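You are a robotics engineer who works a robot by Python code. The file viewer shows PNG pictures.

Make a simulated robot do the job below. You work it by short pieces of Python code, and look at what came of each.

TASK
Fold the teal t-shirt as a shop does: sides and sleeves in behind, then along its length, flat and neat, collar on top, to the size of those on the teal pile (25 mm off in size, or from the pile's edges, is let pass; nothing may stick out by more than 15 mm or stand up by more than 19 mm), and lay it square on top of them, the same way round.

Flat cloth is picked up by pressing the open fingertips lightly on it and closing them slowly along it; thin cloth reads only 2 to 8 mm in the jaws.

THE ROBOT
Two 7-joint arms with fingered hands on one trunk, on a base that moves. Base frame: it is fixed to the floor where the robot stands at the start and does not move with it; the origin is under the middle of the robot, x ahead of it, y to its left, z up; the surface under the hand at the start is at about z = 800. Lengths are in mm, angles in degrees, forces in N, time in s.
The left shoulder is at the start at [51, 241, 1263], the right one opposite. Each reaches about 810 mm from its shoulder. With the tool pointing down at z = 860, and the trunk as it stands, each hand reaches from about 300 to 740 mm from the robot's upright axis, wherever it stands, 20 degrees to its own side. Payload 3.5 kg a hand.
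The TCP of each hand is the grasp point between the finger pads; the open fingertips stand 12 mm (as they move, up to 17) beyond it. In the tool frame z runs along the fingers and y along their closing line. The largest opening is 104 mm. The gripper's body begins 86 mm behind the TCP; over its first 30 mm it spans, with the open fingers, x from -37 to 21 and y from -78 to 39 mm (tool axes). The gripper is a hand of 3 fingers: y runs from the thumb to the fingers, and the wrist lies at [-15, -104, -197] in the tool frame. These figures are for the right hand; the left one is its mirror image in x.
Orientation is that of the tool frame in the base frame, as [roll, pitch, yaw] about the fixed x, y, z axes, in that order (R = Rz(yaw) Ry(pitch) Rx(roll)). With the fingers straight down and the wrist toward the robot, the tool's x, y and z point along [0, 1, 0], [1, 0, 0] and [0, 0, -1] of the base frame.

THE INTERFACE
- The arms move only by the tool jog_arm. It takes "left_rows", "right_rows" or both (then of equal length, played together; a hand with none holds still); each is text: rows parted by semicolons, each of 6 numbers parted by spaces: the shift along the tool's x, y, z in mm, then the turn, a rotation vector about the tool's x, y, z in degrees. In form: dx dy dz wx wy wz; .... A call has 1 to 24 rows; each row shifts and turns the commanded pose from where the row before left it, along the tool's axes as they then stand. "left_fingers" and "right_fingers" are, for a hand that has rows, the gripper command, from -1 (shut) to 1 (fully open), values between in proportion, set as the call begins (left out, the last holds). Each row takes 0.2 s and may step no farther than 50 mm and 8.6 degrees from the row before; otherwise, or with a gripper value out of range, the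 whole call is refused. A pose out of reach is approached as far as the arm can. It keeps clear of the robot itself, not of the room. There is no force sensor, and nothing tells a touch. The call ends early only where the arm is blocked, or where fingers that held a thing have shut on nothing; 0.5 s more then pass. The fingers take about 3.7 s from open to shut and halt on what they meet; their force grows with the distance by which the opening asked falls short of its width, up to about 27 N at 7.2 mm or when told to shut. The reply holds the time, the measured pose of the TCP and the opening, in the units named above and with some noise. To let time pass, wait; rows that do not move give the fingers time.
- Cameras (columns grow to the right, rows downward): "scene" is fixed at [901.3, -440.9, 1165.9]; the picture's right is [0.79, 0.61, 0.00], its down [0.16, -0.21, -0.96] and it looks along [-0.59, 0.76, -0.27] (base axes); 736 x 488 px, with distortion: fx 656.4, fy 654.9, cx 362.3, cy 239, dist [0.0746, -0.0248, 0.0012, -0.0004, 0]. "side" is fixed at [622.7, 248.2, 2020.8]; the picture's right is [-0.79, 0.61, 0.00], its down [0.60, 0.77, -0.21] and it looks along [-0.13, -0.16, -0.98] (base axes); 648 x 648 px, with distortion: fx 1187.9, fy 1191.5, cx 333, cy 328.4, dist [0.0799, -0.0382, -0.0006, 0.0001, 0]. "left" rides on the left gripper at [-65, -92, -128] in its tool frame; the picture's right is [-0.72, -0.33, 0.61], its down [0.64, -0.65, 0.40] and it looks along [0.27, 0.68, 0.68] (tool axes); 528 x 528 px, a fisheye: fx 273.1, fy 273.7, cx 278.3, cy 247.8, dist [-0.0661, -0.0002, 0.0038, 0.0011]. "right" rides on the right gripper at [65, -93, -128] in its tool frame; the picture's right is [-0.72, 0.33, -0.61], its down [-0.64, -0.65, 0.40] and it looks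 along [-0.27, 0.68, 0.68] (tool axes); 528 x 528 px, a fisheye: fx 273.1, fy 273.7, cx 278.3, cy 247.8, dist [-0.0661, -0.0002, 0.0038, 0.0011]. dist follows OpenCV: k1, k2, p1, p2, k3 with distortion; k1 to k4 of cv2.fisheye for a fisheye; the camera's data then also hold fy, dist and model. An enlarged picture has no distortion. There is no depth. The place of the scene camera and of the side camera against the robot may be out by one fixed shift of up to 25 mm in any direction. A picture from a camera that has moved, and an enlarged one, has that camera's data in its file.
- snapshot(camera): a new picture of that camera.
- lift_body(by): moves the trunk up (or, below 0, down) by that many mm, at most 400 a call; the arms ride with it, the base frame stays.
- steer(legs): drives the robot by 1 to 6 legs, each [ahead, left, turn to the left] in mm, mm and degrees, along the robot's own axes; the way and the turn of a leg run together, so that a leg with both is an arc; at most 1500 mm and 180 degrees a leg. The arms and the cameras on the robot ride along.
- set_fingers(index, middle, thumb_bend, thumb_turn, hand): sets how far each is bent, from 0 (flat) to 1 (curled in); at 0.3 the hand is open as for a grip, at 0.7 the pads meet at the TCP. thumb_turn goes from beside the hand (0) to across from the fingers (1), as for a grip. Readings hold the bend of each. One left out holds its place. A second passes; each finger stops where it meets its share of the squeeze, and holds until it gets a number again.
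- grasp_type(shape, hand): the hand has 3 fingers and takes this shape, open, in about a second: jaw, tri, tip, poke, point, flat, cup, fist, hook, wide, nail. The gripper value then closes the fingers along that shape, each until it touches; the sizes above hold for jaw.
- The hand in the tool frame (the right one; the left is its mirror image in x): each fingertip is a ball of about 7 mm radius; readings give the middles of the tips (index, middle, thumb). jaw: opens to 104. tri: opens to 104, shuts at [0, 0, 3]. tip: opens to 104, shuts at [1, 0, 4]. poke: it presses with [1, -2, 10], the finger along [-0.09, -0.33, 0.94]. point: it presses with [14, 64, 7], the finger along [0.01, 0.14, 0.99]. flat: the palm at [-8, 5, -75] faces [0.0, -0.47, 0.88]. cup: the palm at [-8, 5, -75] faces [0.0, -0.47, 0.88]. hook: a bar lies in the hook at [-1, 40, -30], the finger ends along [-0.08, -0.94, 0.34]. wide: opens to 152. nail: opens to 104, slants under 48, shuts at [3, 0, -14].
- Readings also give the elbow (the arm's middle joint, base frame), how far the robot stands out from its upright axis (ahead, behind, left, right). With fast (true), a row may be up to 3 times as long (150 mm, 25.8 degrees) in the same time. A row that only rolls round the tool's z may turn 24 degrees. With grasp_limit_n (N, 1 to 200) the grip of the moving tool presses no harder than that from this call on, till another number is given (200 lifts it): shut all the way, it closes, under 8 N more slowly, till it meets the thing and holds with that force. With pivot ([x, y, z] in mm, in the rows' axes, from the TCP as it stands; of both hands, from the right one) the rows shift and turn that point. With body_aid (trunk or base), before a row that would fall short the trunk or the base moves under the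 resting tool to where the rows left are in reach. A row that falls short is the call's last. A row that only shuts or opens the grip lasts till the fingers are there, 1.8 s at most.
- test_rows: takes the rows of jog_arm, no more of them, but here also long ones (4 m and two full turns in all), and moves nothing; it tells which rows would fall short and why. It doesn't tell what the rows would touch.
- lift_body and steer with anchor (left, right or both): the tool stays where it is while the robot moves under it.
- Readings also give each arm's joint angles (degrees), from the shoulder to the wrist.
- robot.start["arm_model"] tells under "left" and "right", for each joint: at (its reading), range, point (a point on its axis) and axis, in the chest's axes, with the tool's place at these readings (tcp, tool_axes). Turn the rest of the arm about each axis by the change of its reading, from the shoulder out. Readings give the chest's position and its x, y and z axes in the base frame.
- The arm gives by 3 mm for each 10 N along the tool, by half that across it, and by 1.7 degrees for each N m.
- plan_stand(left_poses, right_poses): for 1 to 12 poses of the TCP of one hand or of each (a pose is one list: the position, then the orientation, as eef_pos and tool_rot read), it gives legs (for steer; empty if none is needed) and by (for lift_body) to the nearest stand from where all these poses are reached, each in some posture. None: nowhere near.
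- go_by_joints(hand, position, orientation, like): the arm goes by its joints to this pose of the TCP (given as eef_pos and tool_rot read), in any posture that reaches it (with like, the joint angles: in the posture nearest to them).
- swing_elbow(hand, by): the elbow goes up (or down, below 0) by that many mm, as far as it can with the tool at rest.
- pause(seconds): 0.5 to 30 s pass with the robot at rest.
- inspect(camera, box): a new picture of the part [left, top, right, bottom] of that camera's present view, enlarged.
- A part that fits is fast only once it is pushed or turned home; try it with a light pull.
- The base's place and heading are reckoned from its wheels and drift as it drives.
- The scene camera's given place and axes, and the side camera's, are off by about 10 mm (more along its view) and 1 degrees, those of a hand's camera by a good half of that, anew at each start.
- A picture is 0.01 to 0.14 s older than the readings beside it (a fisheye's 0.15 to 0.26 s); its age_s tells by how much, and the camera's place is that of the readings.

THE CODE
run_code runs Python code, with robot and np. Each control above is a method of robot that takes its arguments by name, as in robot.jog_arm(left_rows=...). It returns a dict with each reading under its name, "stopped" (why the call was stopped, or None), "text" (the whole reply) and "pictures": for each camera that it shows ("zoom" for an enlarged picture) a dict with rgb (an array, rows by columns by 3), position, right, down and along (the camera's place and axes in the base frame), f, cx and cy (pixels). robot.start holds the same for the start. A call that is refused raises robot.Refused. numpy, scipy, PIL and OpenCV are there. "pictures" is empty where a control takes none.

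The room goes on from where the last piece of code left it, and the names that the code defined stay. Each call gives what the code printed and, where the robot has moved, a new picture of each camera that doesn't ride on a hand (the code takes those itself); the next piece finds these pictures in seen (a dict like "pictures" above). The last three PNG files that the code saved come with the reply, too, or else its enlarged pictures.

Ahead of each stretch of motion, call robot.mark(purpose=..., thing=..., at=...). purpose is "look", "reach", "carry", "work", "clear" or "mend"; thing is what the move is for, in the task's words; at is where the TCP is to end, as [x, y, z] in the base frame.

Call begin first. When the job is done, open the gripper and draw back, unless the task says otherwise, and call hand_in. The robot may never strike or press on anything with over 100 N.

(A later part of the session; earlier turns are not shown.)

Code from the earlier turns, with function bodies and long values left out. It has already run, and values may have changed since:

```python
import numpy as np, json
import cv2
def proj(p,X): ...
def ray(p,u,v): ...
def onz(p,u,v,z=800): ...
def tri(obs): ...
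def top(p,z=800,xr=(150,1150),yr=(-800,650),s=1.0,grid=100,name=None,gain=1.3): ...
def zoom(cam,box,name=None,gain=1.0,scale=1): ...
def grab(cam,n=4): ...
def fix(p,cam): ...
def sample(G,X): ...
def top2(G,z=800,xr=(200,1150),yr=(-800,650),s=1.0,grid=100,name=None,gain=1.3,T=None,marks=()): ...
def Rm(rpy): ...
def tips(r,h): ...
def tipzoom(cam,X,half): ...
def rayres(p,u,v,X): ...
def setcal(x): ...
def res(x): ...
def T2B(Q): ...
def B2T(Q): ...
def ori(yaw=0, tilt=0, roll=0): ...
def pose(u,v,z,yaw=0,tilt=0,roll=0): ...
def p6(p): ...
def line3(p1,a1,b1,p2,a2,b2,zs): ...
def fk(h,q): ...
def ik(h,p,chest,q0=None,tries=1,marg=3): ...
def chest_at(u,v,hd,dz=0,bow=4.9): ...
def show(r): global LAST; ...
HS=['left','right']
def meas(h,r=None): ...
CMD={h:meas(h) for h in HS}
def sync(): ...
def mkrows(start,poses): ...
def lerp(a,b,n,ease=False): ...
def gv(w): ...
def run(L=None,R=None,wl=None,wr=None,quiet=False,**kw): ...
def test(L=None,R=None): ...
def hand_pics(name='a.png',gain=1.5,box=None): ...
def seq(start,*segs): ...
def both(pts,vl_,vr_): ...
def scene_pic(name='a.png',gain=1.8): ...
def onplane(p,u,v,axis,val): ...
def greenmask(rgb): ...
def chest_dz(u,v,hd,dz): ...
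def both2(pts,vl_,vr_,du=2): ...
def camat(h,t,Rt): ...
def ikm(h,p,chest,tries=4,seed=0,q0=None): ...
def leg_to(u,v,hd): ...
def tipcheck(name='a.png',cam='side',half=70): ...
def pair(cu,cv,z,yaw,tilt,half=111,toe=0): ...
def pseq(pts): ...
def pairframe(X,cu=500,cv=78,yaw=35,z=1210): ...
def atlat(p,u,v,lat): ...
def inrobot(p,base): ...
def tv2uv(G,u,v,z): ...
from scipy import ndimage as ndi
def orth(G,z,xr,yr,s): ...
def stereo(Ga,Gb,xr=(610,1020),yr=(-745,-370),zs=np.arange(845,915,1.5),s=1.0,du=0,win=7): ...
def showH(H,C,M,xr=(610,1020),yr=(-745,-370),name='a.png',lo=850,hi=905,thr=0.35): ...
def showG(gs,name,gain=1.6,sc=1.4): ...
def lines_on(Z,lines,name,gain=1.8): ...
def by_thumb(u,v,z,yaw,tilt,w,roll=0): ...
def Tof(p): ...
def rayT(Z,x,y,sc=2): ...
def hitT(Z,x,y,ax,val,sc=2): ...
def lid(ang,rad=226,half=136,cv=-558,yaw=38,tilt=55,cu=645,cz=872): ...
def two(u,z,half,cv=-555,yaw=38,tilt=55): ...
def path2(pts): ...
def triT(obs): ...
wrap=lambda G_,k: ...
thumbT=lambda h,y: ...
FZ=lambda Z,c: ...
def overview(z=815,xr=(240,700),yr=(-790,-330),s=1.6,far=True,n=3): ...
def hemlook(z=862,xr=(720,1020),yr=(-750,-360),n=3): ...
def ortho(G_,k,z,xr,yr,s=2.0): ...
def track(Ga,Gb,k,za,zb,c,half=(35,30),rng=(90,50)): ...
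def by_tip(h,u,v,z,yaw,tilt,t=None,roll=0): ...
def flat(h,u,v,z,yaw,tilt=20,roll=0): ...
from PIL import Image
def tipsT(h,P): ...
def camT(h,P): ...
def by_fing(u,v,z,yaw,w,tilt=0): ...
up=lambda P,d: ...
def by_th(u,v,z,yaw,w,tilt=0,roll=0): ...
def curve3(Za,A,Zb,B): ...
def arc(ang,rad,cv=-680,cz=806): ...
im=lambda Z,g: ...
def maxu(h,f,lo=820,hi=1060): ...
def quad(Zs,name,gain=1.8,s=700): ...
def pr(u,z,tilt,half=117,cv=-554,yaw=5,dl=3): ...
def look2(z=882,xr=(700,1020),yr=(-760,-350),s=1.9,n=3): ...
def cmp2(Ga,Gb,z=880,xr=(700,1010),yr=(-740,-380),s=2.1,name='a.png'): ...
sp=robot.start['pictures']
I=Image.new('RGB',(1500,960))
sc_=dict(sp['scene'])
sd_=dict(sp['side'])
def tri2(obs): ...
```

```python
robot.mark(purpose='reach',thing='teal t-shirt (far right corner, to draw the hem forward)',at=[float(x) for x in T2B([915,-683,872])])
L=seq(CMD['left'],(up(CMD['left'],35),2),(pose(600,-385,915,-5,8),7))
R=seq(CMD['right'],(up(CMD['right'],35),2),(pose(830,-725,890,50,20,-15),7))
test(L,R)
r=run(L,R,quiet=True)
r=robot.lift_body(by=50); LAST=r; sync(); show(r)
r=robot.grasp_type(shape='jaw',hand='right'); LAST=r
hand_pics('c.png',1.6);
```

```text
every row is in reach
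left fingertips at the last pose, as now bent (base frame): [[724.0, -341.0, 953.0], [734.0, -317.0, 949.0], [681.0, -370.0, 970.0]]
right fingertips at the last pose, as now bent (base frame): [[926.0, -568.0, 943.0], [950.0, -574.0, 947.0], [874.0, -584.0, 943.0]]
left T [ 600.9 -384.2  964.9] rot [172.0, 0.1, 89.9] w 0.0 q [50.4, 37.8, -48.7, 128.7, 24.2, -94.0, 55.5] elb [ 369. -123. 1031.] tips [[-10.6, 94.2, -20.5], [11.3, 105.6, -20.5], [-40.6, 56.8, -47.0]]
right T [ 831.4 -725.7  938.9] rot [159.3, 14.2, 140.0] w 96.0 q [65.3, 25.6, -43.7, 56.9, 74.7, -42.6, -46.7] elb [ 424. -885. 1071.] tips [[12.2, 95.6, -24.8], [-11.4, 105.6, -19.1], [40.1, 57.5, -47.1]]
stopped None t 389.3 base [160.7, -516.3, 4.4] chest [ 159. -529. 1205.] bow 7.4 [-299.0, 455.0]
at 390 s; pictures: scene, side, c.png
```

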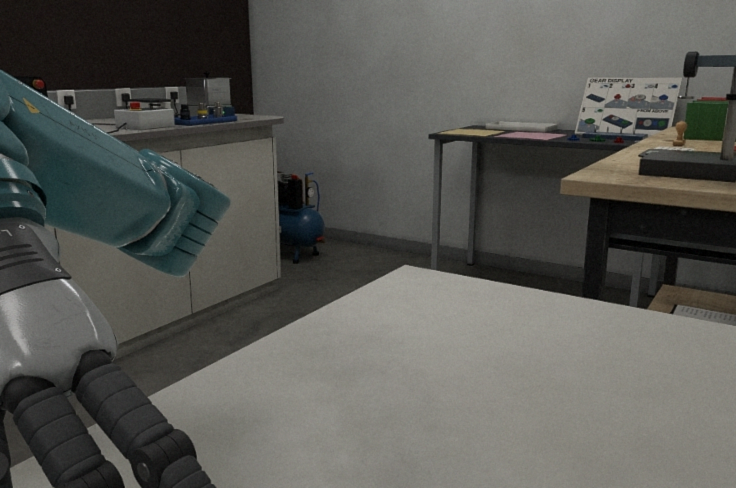

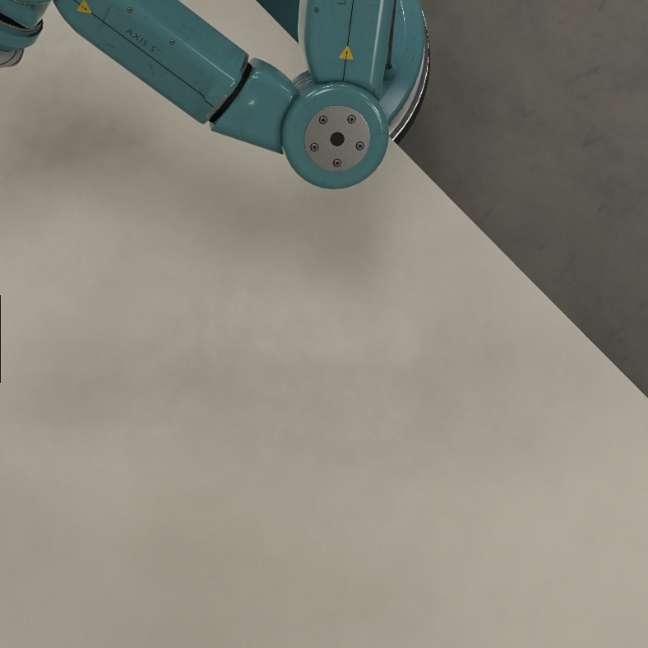

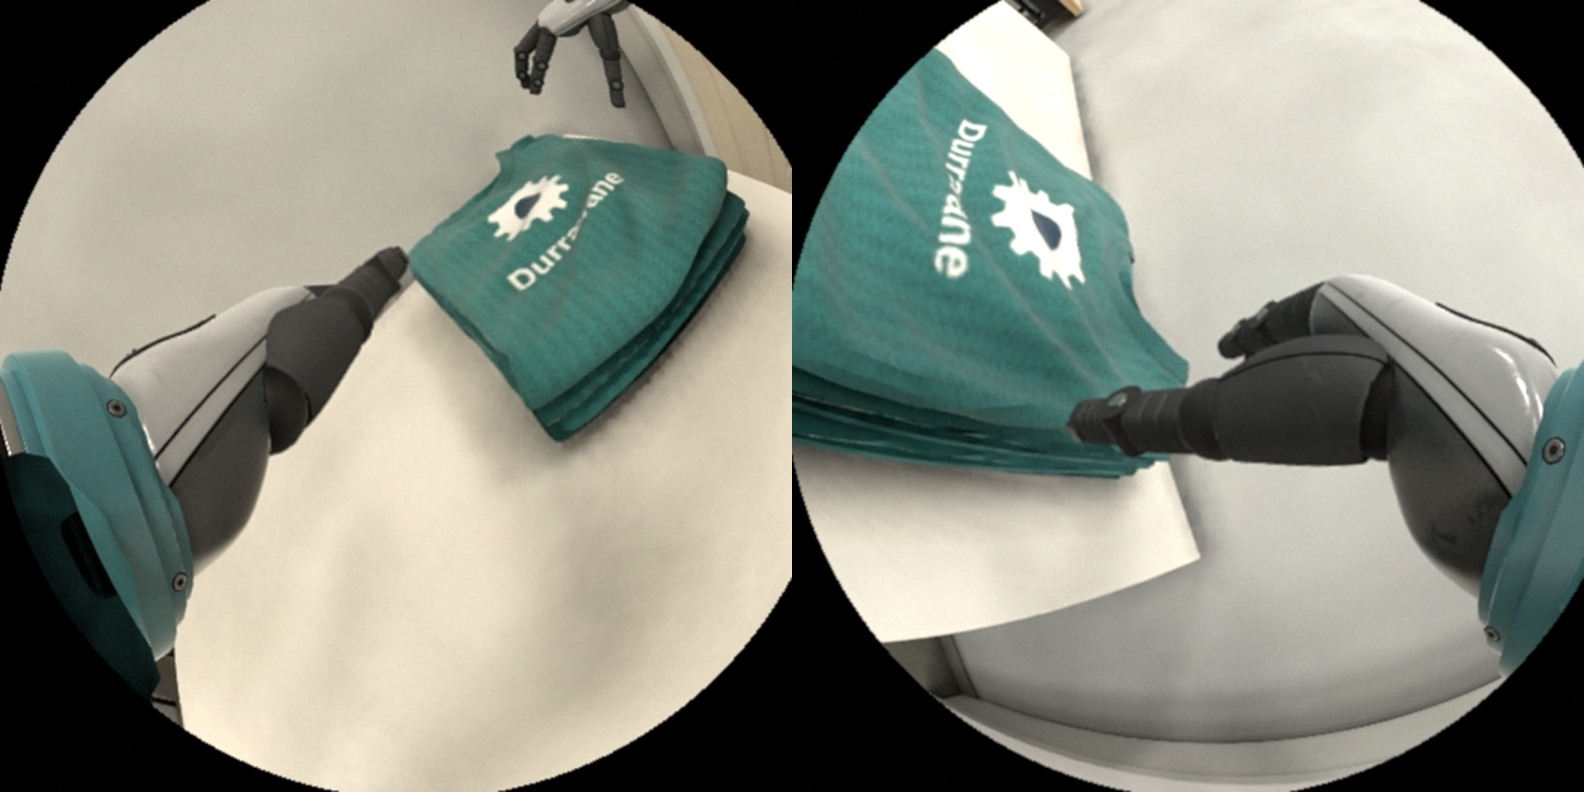

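```python
D1=zoom('right',(130,210,270,350),None); D2=zoom('right',(0,200,150,350),None)
D3=zoom('left',(320,170,450,300),None); D4=zoom('left',(400,80,520,200),None)
quad([D1,D2,D3,D4],'a.png',gain=2.4,s=792)
print(camT('left',meas('left')),camT('right',meas('right')))
Gref={k:grab(k,3) for k in HS}
```

```text
[ 486. -439. 1079.] [ 679. -758. 1008.]
at 394 s; pictures: a.png
```

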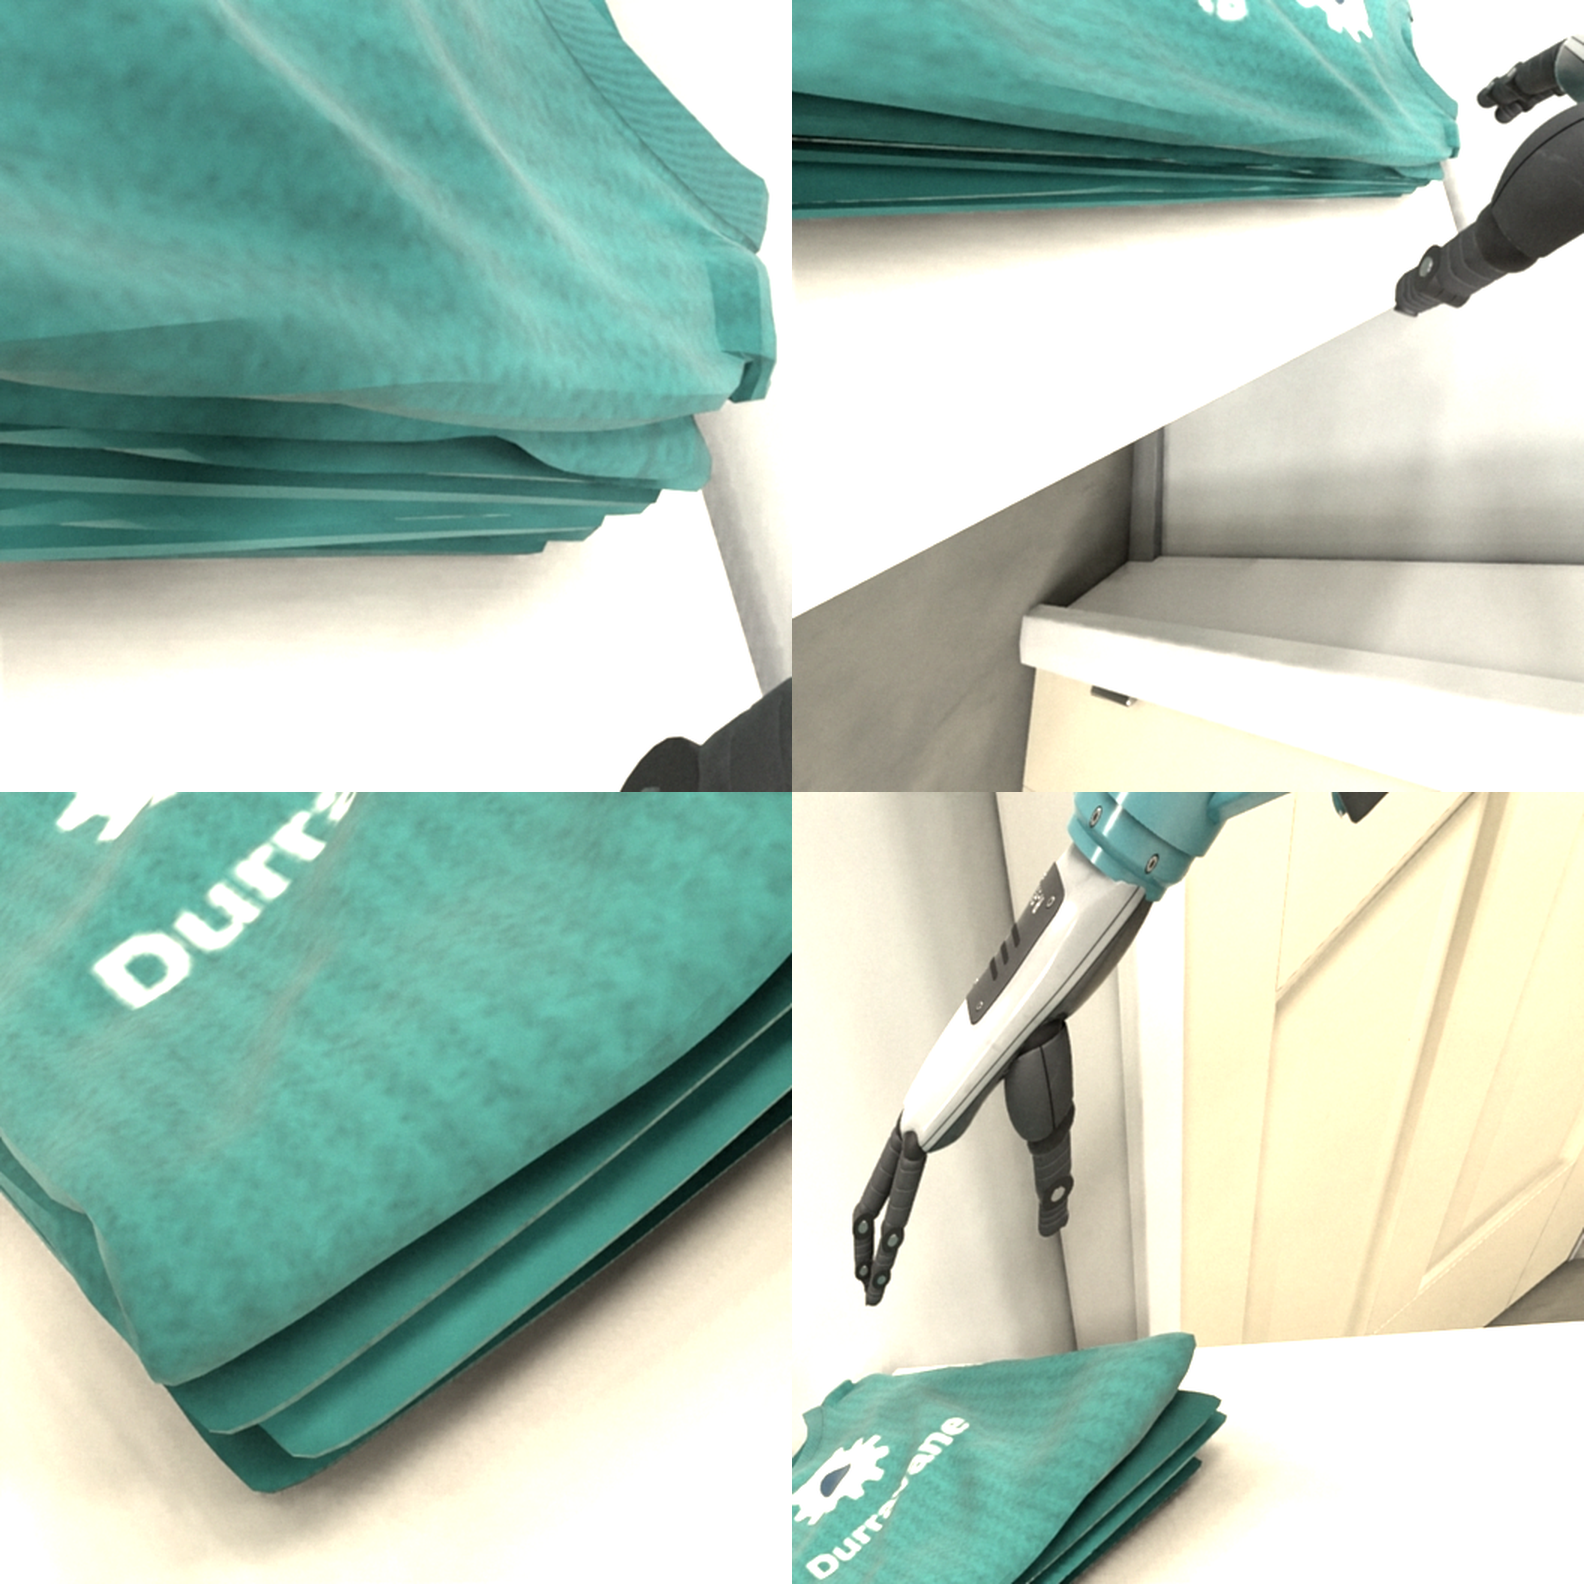

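```python
E1=zoom('right',(200,255,270,325),'a.png',gain=2.3,scale=2)
for p in [(545,548),(603,520),(585,538),(658,495),(645,510),(710,478),(697,490),(693,420),(570,472),(500,437),(765,400),(725,408)]:
    print(p,hitT(D1,*p,1,-694,1.5),hitT(D1,*p,2,863,1.5))
```

```text
(545, 548) [ 945. -694.  809.] [ 873. -711.  863.]
(603, 520) [ 943. -694.  829.] [ 893. -706.  863.]
(585, 538) [ 953. -694.  815.] [ 886. -710.  863.]
(658, 495) [ 943. -694.  846.] [ 916. -701.  863.]
(645, 510) [ 952. -694.  836.] [ 909. -704.  863.]
(710, 478) [ 949. -694.  858.] [ 940. -696.  863.]
(697, 490) [ 955. -694.  850.] [ 933. -699.  863.]
(693, 420) [ 897. -694.  887.] [ 940. -681.  863.]
(570, 472) [ 893. -694.  858.] [ 886. -696.  863.]
(500, 437) [ 855. -694.  872.] [ 867. -690.  863.]
(765, 400) [ 906. -694.  900.] [ 981. -673.  863.]
(725, 408) [ 899. -694.  894.] [ 958. -677.  863.]
at 396 s; pictures: a.png
```

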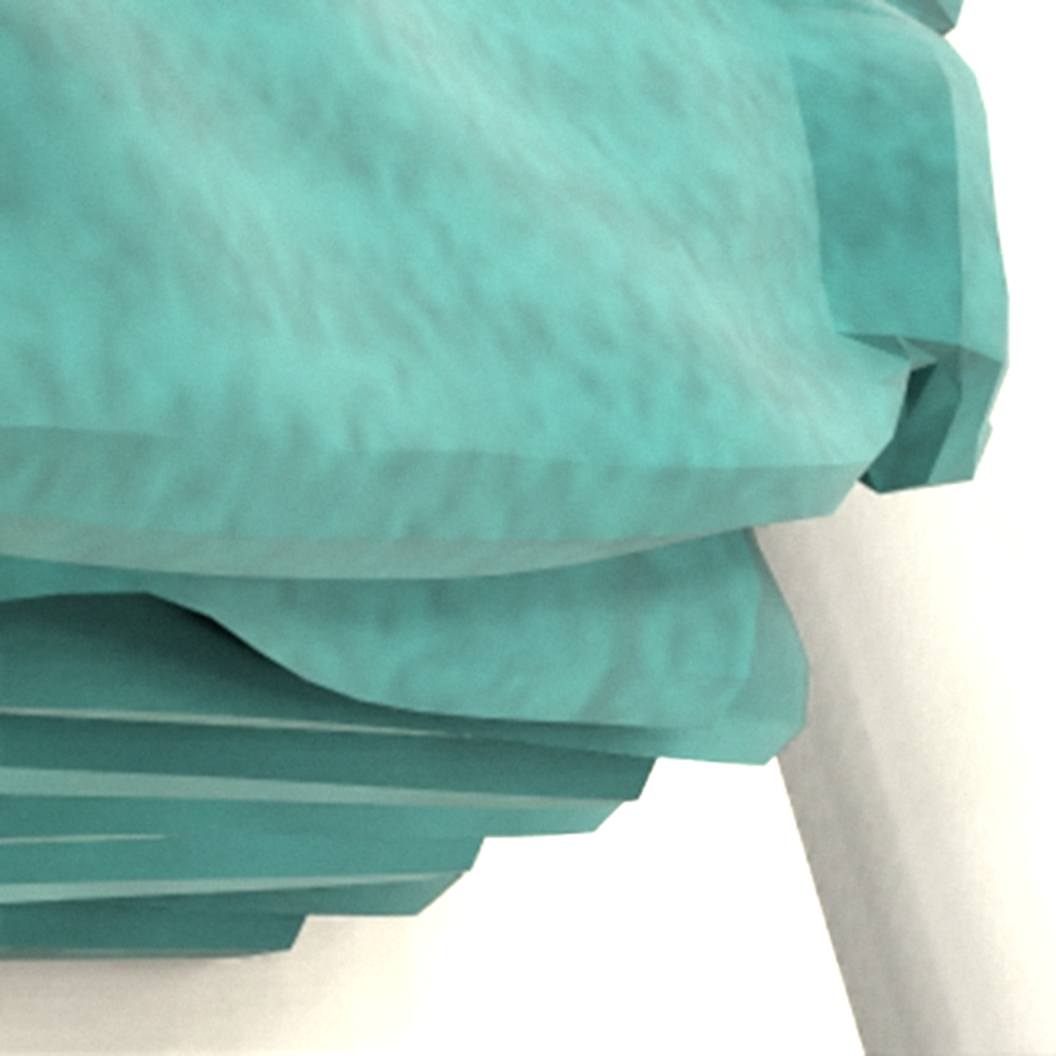

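```python
robot.mark(purpose='work',thing='teal t-shirt (smooth it and crease the fold)',at=[float(x) for x in flat('left',668,-470,875,-6,18)[0]])
r=robot.grasp_type(shape='flat',hand='right'); LAST=r
aL=flat('left',785,-472,882,-6,16); aR=flat('right',770,-645,879,6,16)
bL=flat('left',720,-470,879,-6,18); bR=flat('right',715,-646,877.5,6,18)
cL=flat('left',672,-468,874,-6,18); cR=flat('right',668,-648,873,6,18)
print(camT('left',aL),camT('right',aR),camT('left',cL),camT('right',cR))
L=seq(CMD['left'],(up(aL,35),7),(aL,3),(bL,5),(cL,5)); R=seq(CMD['right'],(up(aR,35),7),(aR,3),(bR,5),(cR,5))
test(L,R)
print([ (camT('left',a)-camT('right',b)).tolist() for a,b in zip(L[:8],R[:8])])
```

```text
[ 573. -504.  934.] [ 558. -613.  931.] [ 458. -500.  919.] [ 454. -616.  918.]
every row is in reach
left fingertips at the last pose, as now bent (base frame): [[711.0, -406.0, 874.0], [723.0, -384.0, 877.0], [666.0, -435.0, 887.0]]
right fingertips at the last pose, as now bent (base frame): [[722.0, -584.0, 875.0], [736.0, -604.0, 871.0], [668.0, -555.0, 885.0]]
[[-158.0, 289.0, 62.0], [-127.0, 257.0, 54.0], [-96.0, 226.0, 44.0], [-67.0, 196.0, 34.0], [-38.0, 166.0, 24.0], [-11.0, 137.0, 14.0], [15.0, 109.0, 3.0], [15.0, 109.0, 3.0]]
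at 396 s; pictures: scene, side
```

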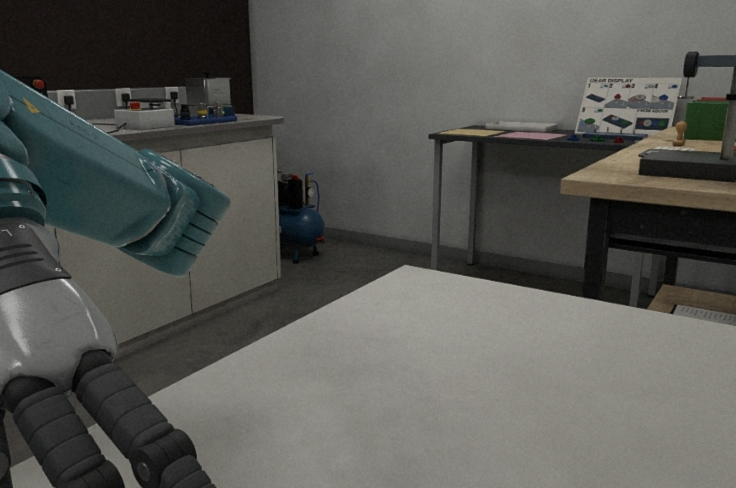

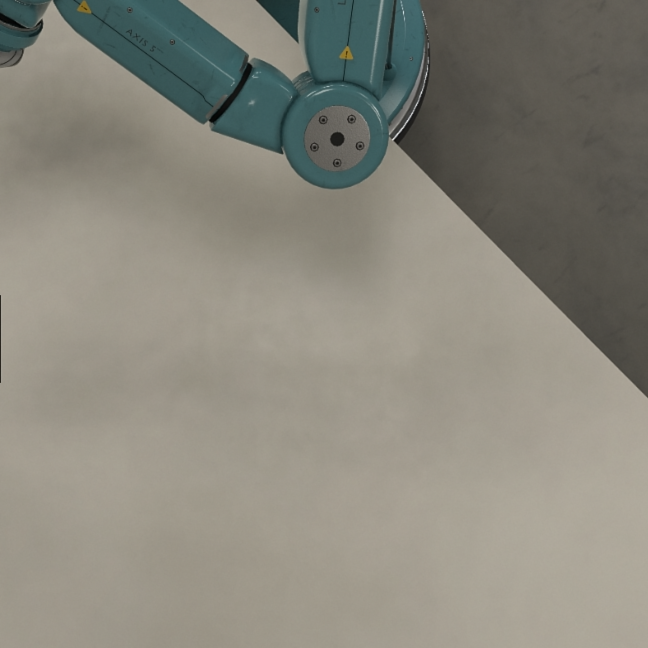

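```python
r=run(L,R)
print(tipsT('left',meas('left')),tipsT('right',meas('right')))
hand_pics('c.png',1.6);
```

```text
left T [ 590.4 -448.7  825.8] rot [162.1, -0.1, 89.5] w 96.0 q [33.0, 29.0, -63.1, 115.5, -12.9, -74.2, 65.7] elb [ 314. -166.  959.] tips [[-12.7, 97.0, -23.9], [10.9, 105.7, -18.8], [-40.6, 57.1, -47.0]]
right T [ 586.4 -665.6  826. ] rot [162.1, 0.0, 101.0] w 0.0 q [15.3, 27.4, -40.0, 119.4, -10.4, -64.5, 45.7] elb [ 235. -893.  931.] tips [[12.1, 99.7, -30.3], [-11.5, 106.4, -19.6], [40.2, 57.0, -46.4]]
stopped None t 401.2 base [160.7, -516.3, 4.4] chest [ 159. -529. 1205.] bow 7.4 [-299.0, 455.0]
[[ 674. -470.  878.]
 [ 686. -447.  876.]
 [ 626. -493.  888.]] [[ 670. -645.  885.]
 [ 682. -667.  877.]
 [ 622. -622.  888.]]
at 401 s; pictures: scene, side, c.png
```

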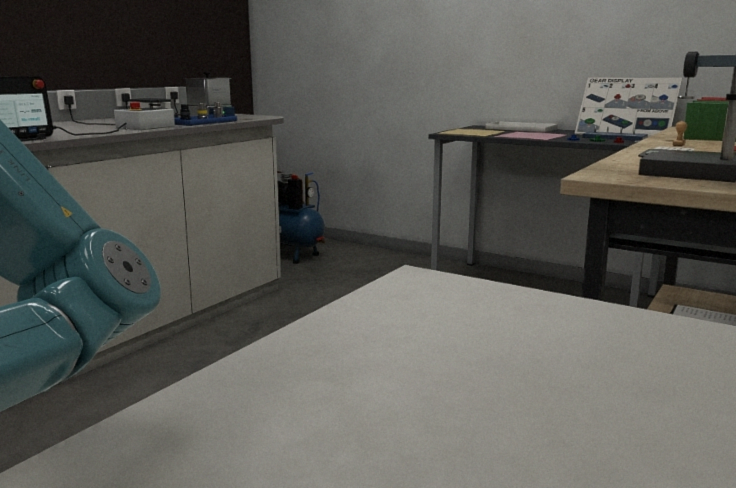

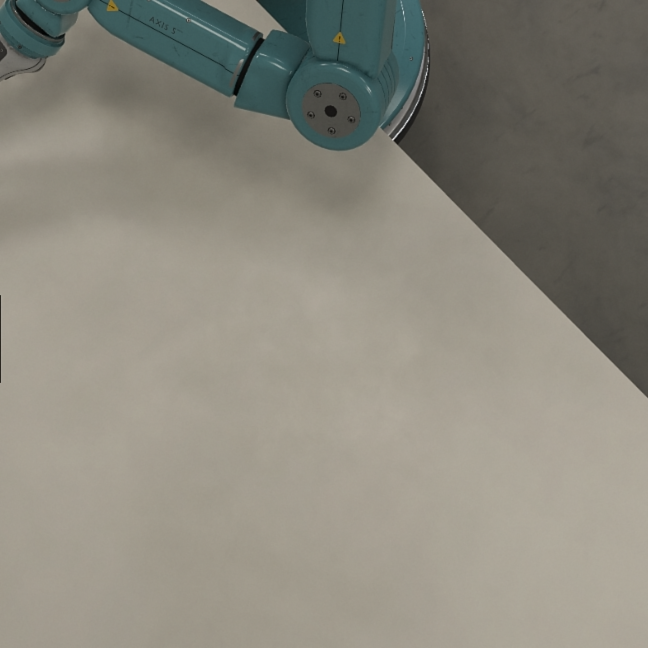

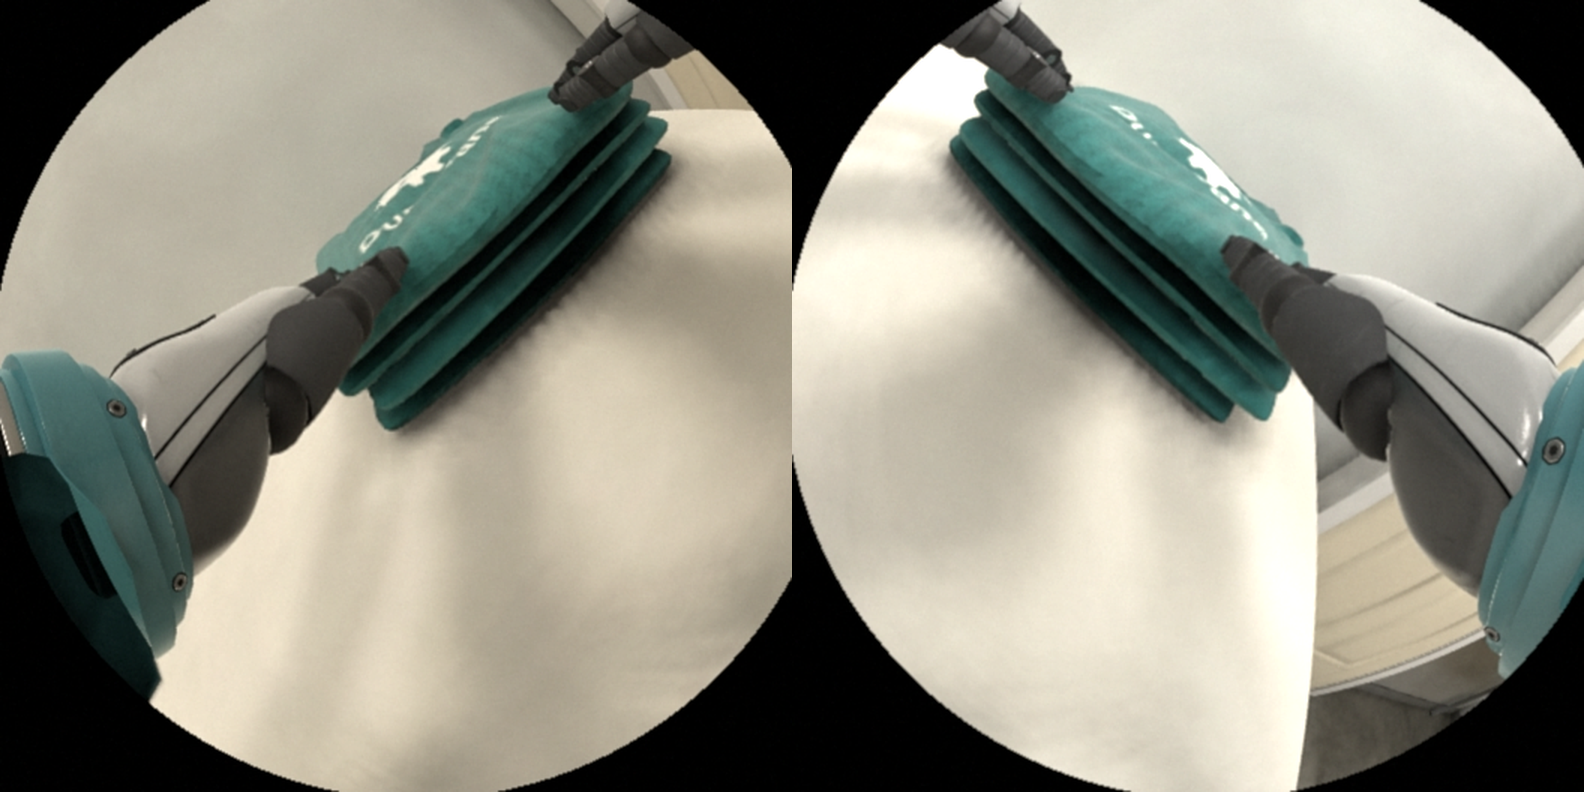

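```python
F1=zoom('left',(270,40,450,220),None); F2=zoom('right',(100,35,280,215),None)
F3=zoom('left',(200,130,360,290),None); F4=zoom('right',(200,130,360,290),None)
quad([F1,F2,F3,F4],'a.png',gain=2.2,s=792)
print(camT('left',meas('left')),camT('right',meas('right')))
```

```text
[ 458. -501.  919.] [ 454. -614.  920.]
at 402 s; pictures: a.png
```

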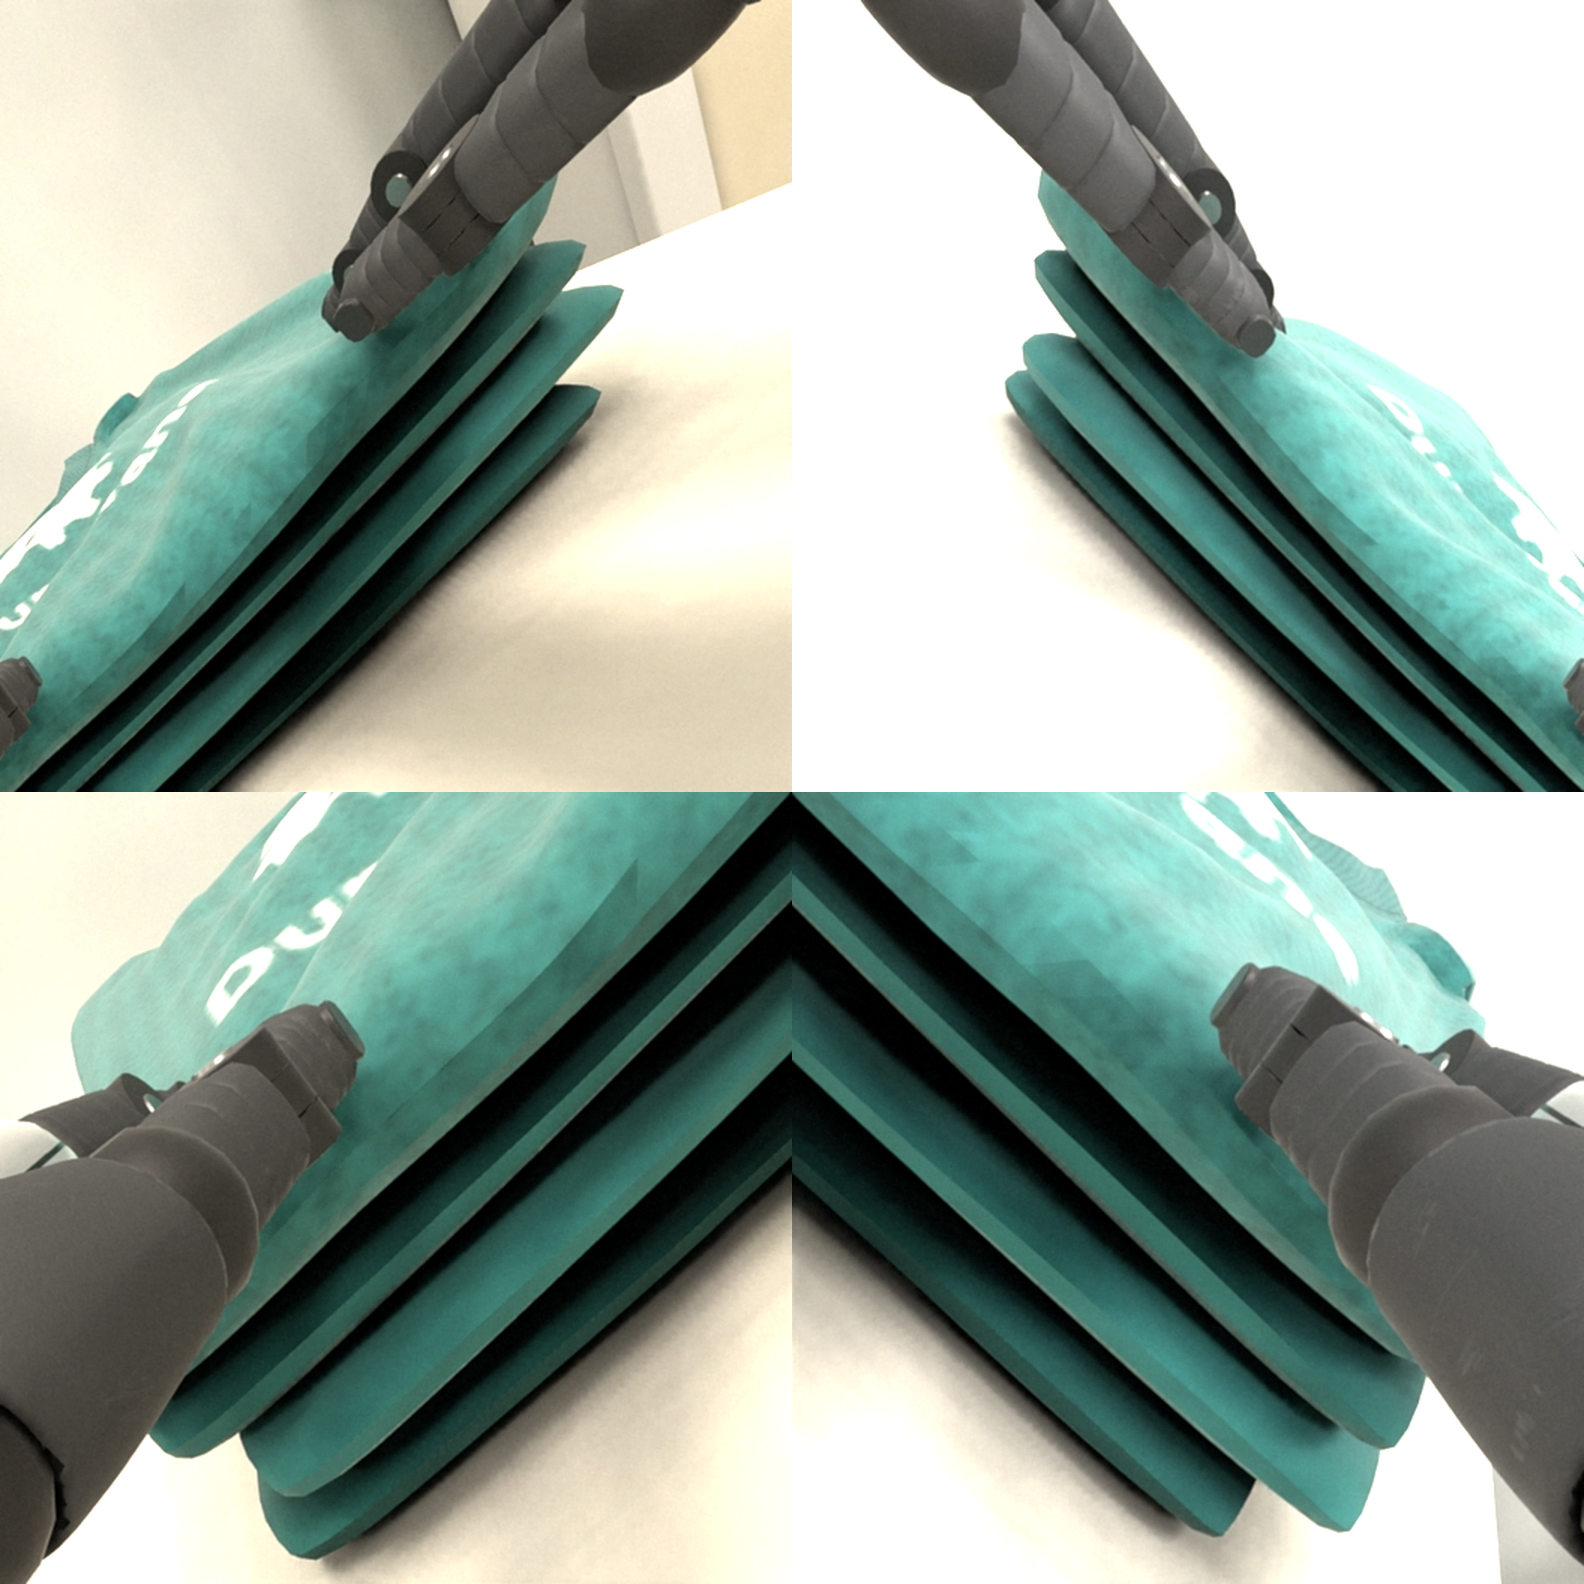

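```python
robot.mark(purpose='look',thing='teal t-shirt (heights after creasing)',at=[float(x) for x in T2B([660,-410,945])])
L=seq(CMD['left'],(up(CMD['left'],25),2),(pose(660,-410,945,-3,3),4)); R=seq(CMD['right'],(up(CMD['right'],25),2),(pose(660,-704,945,3,3),4))
test(L,R)
r=run(L,R)
G7={k:grab(k,4) for k in HS}
Image.fromarray(np.hstack([np.array(top2(G7[k],z=878,xr=(590,1020),yr=(-760,-350),s=1.9,grid=50,T=T2B,name=None,gain=1.8)) for k in HS])).save('a.png')
xr=(610,1010); yr=(-710,-405)
H,C,M=stereo(G7['left'],G7['right'],xr,yr,np.arange(860,908,1.0),win=7)
showH(H,C,M,xr,yr,'c.png',860,905)
```

```text
every row is in reach
left fingertips at the last pose, as now bent (base frame): [[788.0, -356.0, 974.0], [797.0, -334.0, 970.0], [749.0, -388.0, 995.0]]
right fingertips at the last pose, as now bent (base frame): [[812.0, -616.0, 976.0], [825.0, -637.0, 972.0], [768.0, -594.0, 997.0]]
left T [ 659.3 -410.2  945.3] rot [177.0, 0.1, 92.2] w 96.0 q [54.4, 26.3, -48.1, 109.3, 23.7, -92.3, 49.4] elb [ 401. -177. 1025.] tips [[-11.5, 95.3, -25.0], [10.9, 105.7, -18.8], [-40.6, 57.1, -47.0]]
right T [ 659.2 -702.8  946.7] rot [177.2, -0.2, 98.2] w 96.0 q [44.2, 23.3, -30.8, 110.6, 20.4, -93.8, 33.0] elb [ 364. -877.  991.] tips [[11.8, 96.6, -24.7], [-9.6, 105.4, -18.7], [40.2, 57.0, -46.4]]
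stopped None t 403.8 base [160.6, -516.3, 4.4] chest [ 159. -529. 1205.] bow 7.4 [-299.0, 455.0]
at 404 s; pictures: scene, side, a.png, c.png
```

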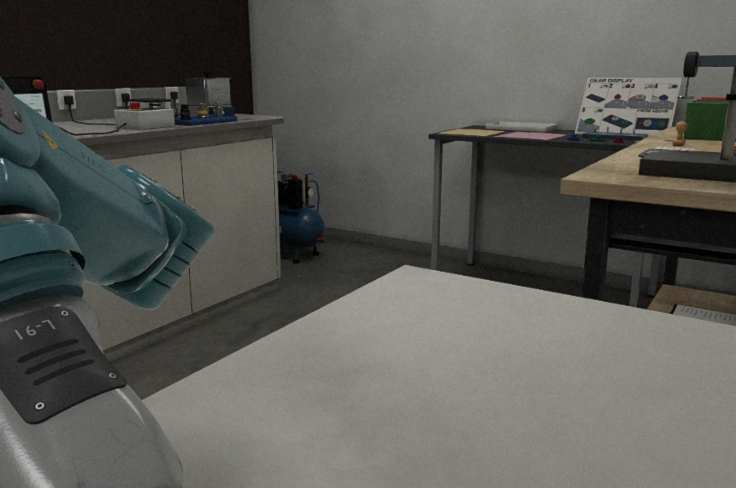

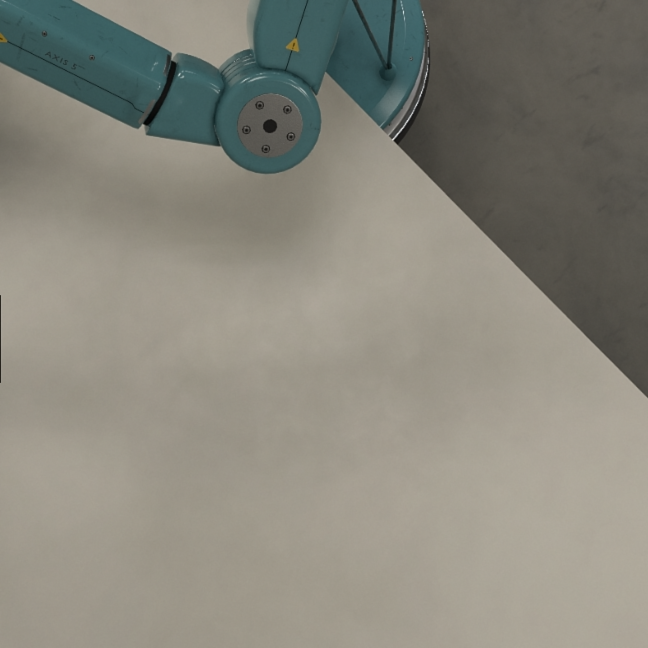

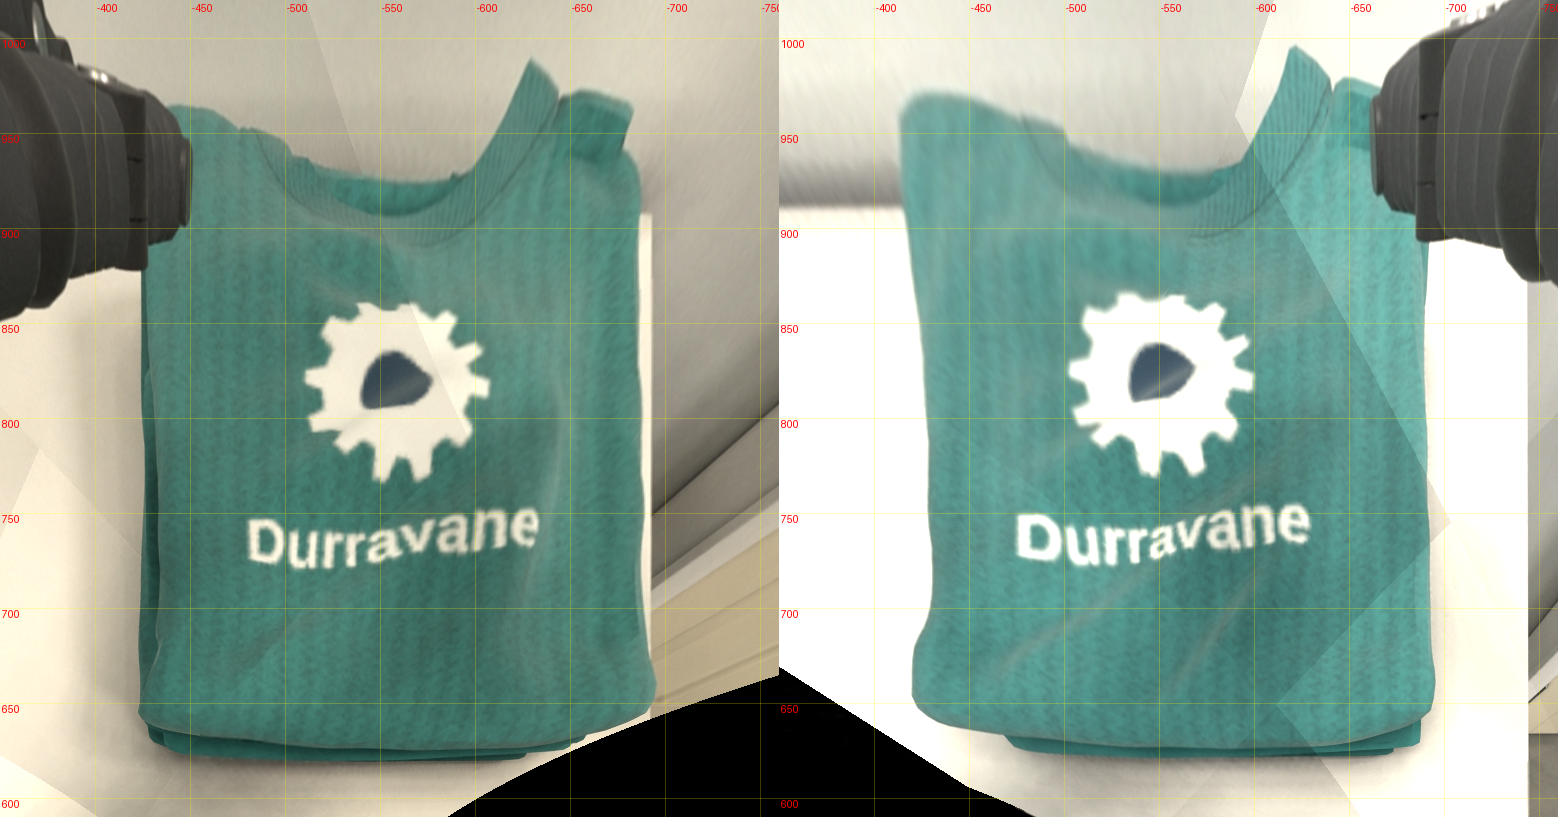

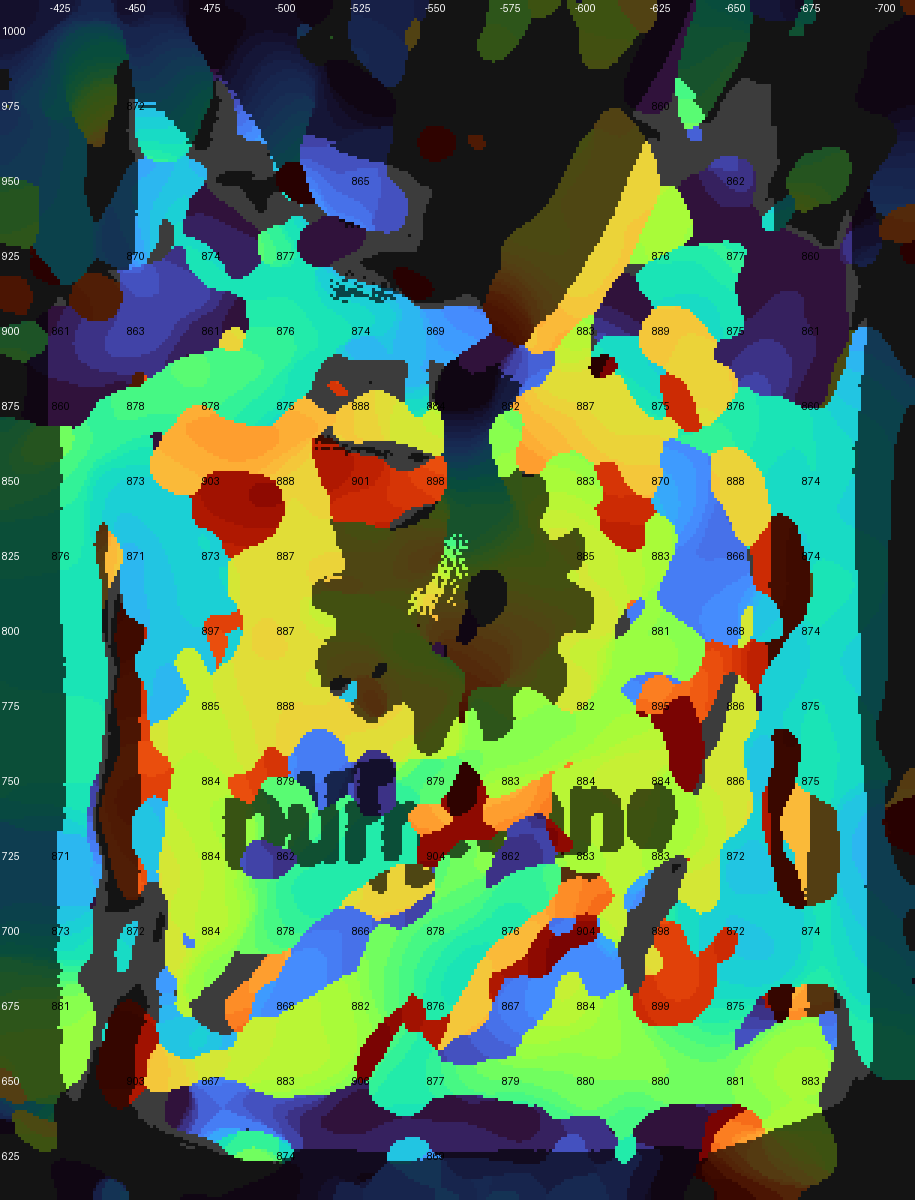

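```python
def stereo2(Ga,Gb,xr=(615,1000),yr=(-705,-410),zs=np.arange(856,910,1.0),win=4,du=0,P1=0.02,P2=0.6):
    def hp(im):
        g=np.log(im[...,1].astype(np.float32)+5); g=cv2.GaussianBlur(g,(0,0),0.9)
        g=g-ndi.gaussian_filter1d(g,4,axis=0); return np.clip(g,-0.03,0.03)
    S=[];M=[]
    for z in zs:
        ia=orth(Ga,z,xr,yr,1.0); ib=orth(Gb,z,(xr[0]+du,xr[1]+du),yr,1.0); a=hp(ia); b=hp(ib)
        f=lambda x: cv2.GaussianBlur(x,(0,0),win)
        S.append((f(a*b)/np.sqrt(f(a*a)*f(b*b)+1e-12)).astype(np.float32))
        ok=lambda im: greenmask(im)
        M.append(ndi.binary_fill_holes(ok(ia))&ndi.binary_fill_holes(ok(ib)))
    S=np.array(S).transpose(1,2,0); Cst=1-S; tot=np.zeros_like(Cst)
    for ax in (0,1):
        for sg in (1,-1):
            Cc=np.moveaxis(Cst,ax,0)[::sg]; Lr=np.empty_like(Cc); Lr[0]=Cc[0]
            for i in range(1,len(Cc)):
                p=Lr[i-1]; m=p.min(-1,keepdims=True); b_=np.minimum(p,m+P2*10)
                for d_ in (1,2,3):
                    b_[:,d_:]=np.minimum(b_[:,d_:],p[:,:-d_]+P1*10*d_*d_); b_[:,:-d_]=np.minimum(b_[:,:-d_],p[:,d_:]+P1*10*d_*d_)
                Lr[i]=Cc[i]+b_-m
            tot+=np.moveaxis(Lr[::sg],0,ax)
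    k=tot.argmin(-1); Cf=np.take_along_axis(S,k[...,None],-1)[...,0]
    return zs[k],Cf,np.take_along_axis(np.array(M),k[None],0)[0]
xr=(615,1000); yr=(-705,-410)
for du in (-4,-2,0,2,4):
    H,C,M=stereo2(G7['left'],G7['right'],(680,880),(-660,-460),np.arange(864,902,1.5),du=du)
    print(du,C[M].mean().round(3),np.median(H[M]))
```

```text
-4 0.316 888.0
-2 0.361 886.5
0 0.442 883.5
2 0.618 883.5
4 0.613 883.5
at 404 s; pictures: none, as the robot has not moved
```

```python
H,C,M=stereo2(G7['left'],G7['right'],xr,yr,np.arange(858,906,1.0),du=3)
showH(H,C,M,xr,yr,'c.png',860,905,thr=0.2)
print(np.percentile(H[M&(C>0.4)],[1,10,50,90,99,100]))
```

```text
[862. 872. 883. 888. 900. 905.]
at 404 s; pictures: c.png
```

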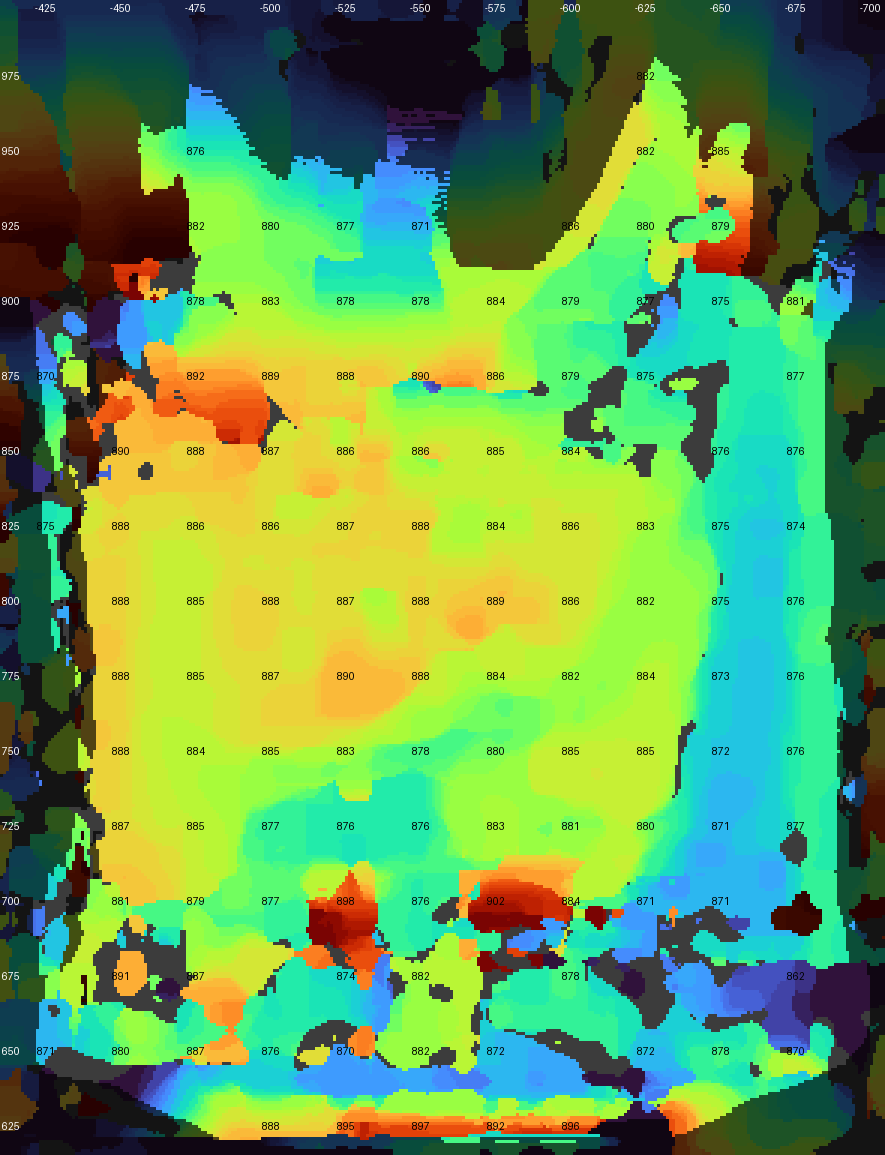

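```python
aL=flat('left',872,-535,881,-22,17); bL=flat('left',868,-464,879,-10,17)
aR=flat('right',845,-595,880.5,22,17); bR=flat('right',842,-632,878,14,17)
cL=flat('left',800,-535,881,-22,17); dL=flat('left',792,-464,879,-10,17)
cR=flat('right',800,-578,881,26,17); dR=flat('right',775,-630,878,14,17)
robot.mark(purpose='work',thing='teal t-shirt (smooth it flat)',at=[float(x) for x in dL[0]])
L=seq(CMD['left'],(up(aL,30),5),(aL,3),(bL,6),(up(bL,25),2),(up(cL,25),3),(cL,3),(dL,6))
R=seq(CMD['right'],(up(aR,30),5),(aR,3),(bR,6),(up(bR,25),2),(up(cR,25),3),(cR,3),(dR,6))
print(min(np.linalg.norm(camT('left',a)-camT('right',b)) for a,b in zip(L,R)), min(min(np.linalg.norm(x-y) for x in tipsT('left',a) for y in tipsT('right',b)) for a,b in zip(L,R)))
print(camT('left',aL),camT('left',bL),camT('right',aR),camT('right',bR))
test(L[:24],R[:24])
```

```text
114.03946685248927 23.0
[ 658. -507.  929.] [ 653. -481.  927.] [ 631. -623.  929.] [ 626. -630.  926.]
every row is in reach
left fingertips at the last pose, as now bent (base frame): [[841.0, -438.0, 885.0], [857.0, -419.0, 882.0], [792.0, -457.0, 895.0]]
right fingertips at the last pose, as now bent (base frame): [[843.0, -519.0, 886.0], [862.0, -533.0, 883.0], [790.0, -514.0, 896.0]]
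at 404 s; pictures: scene, side
```

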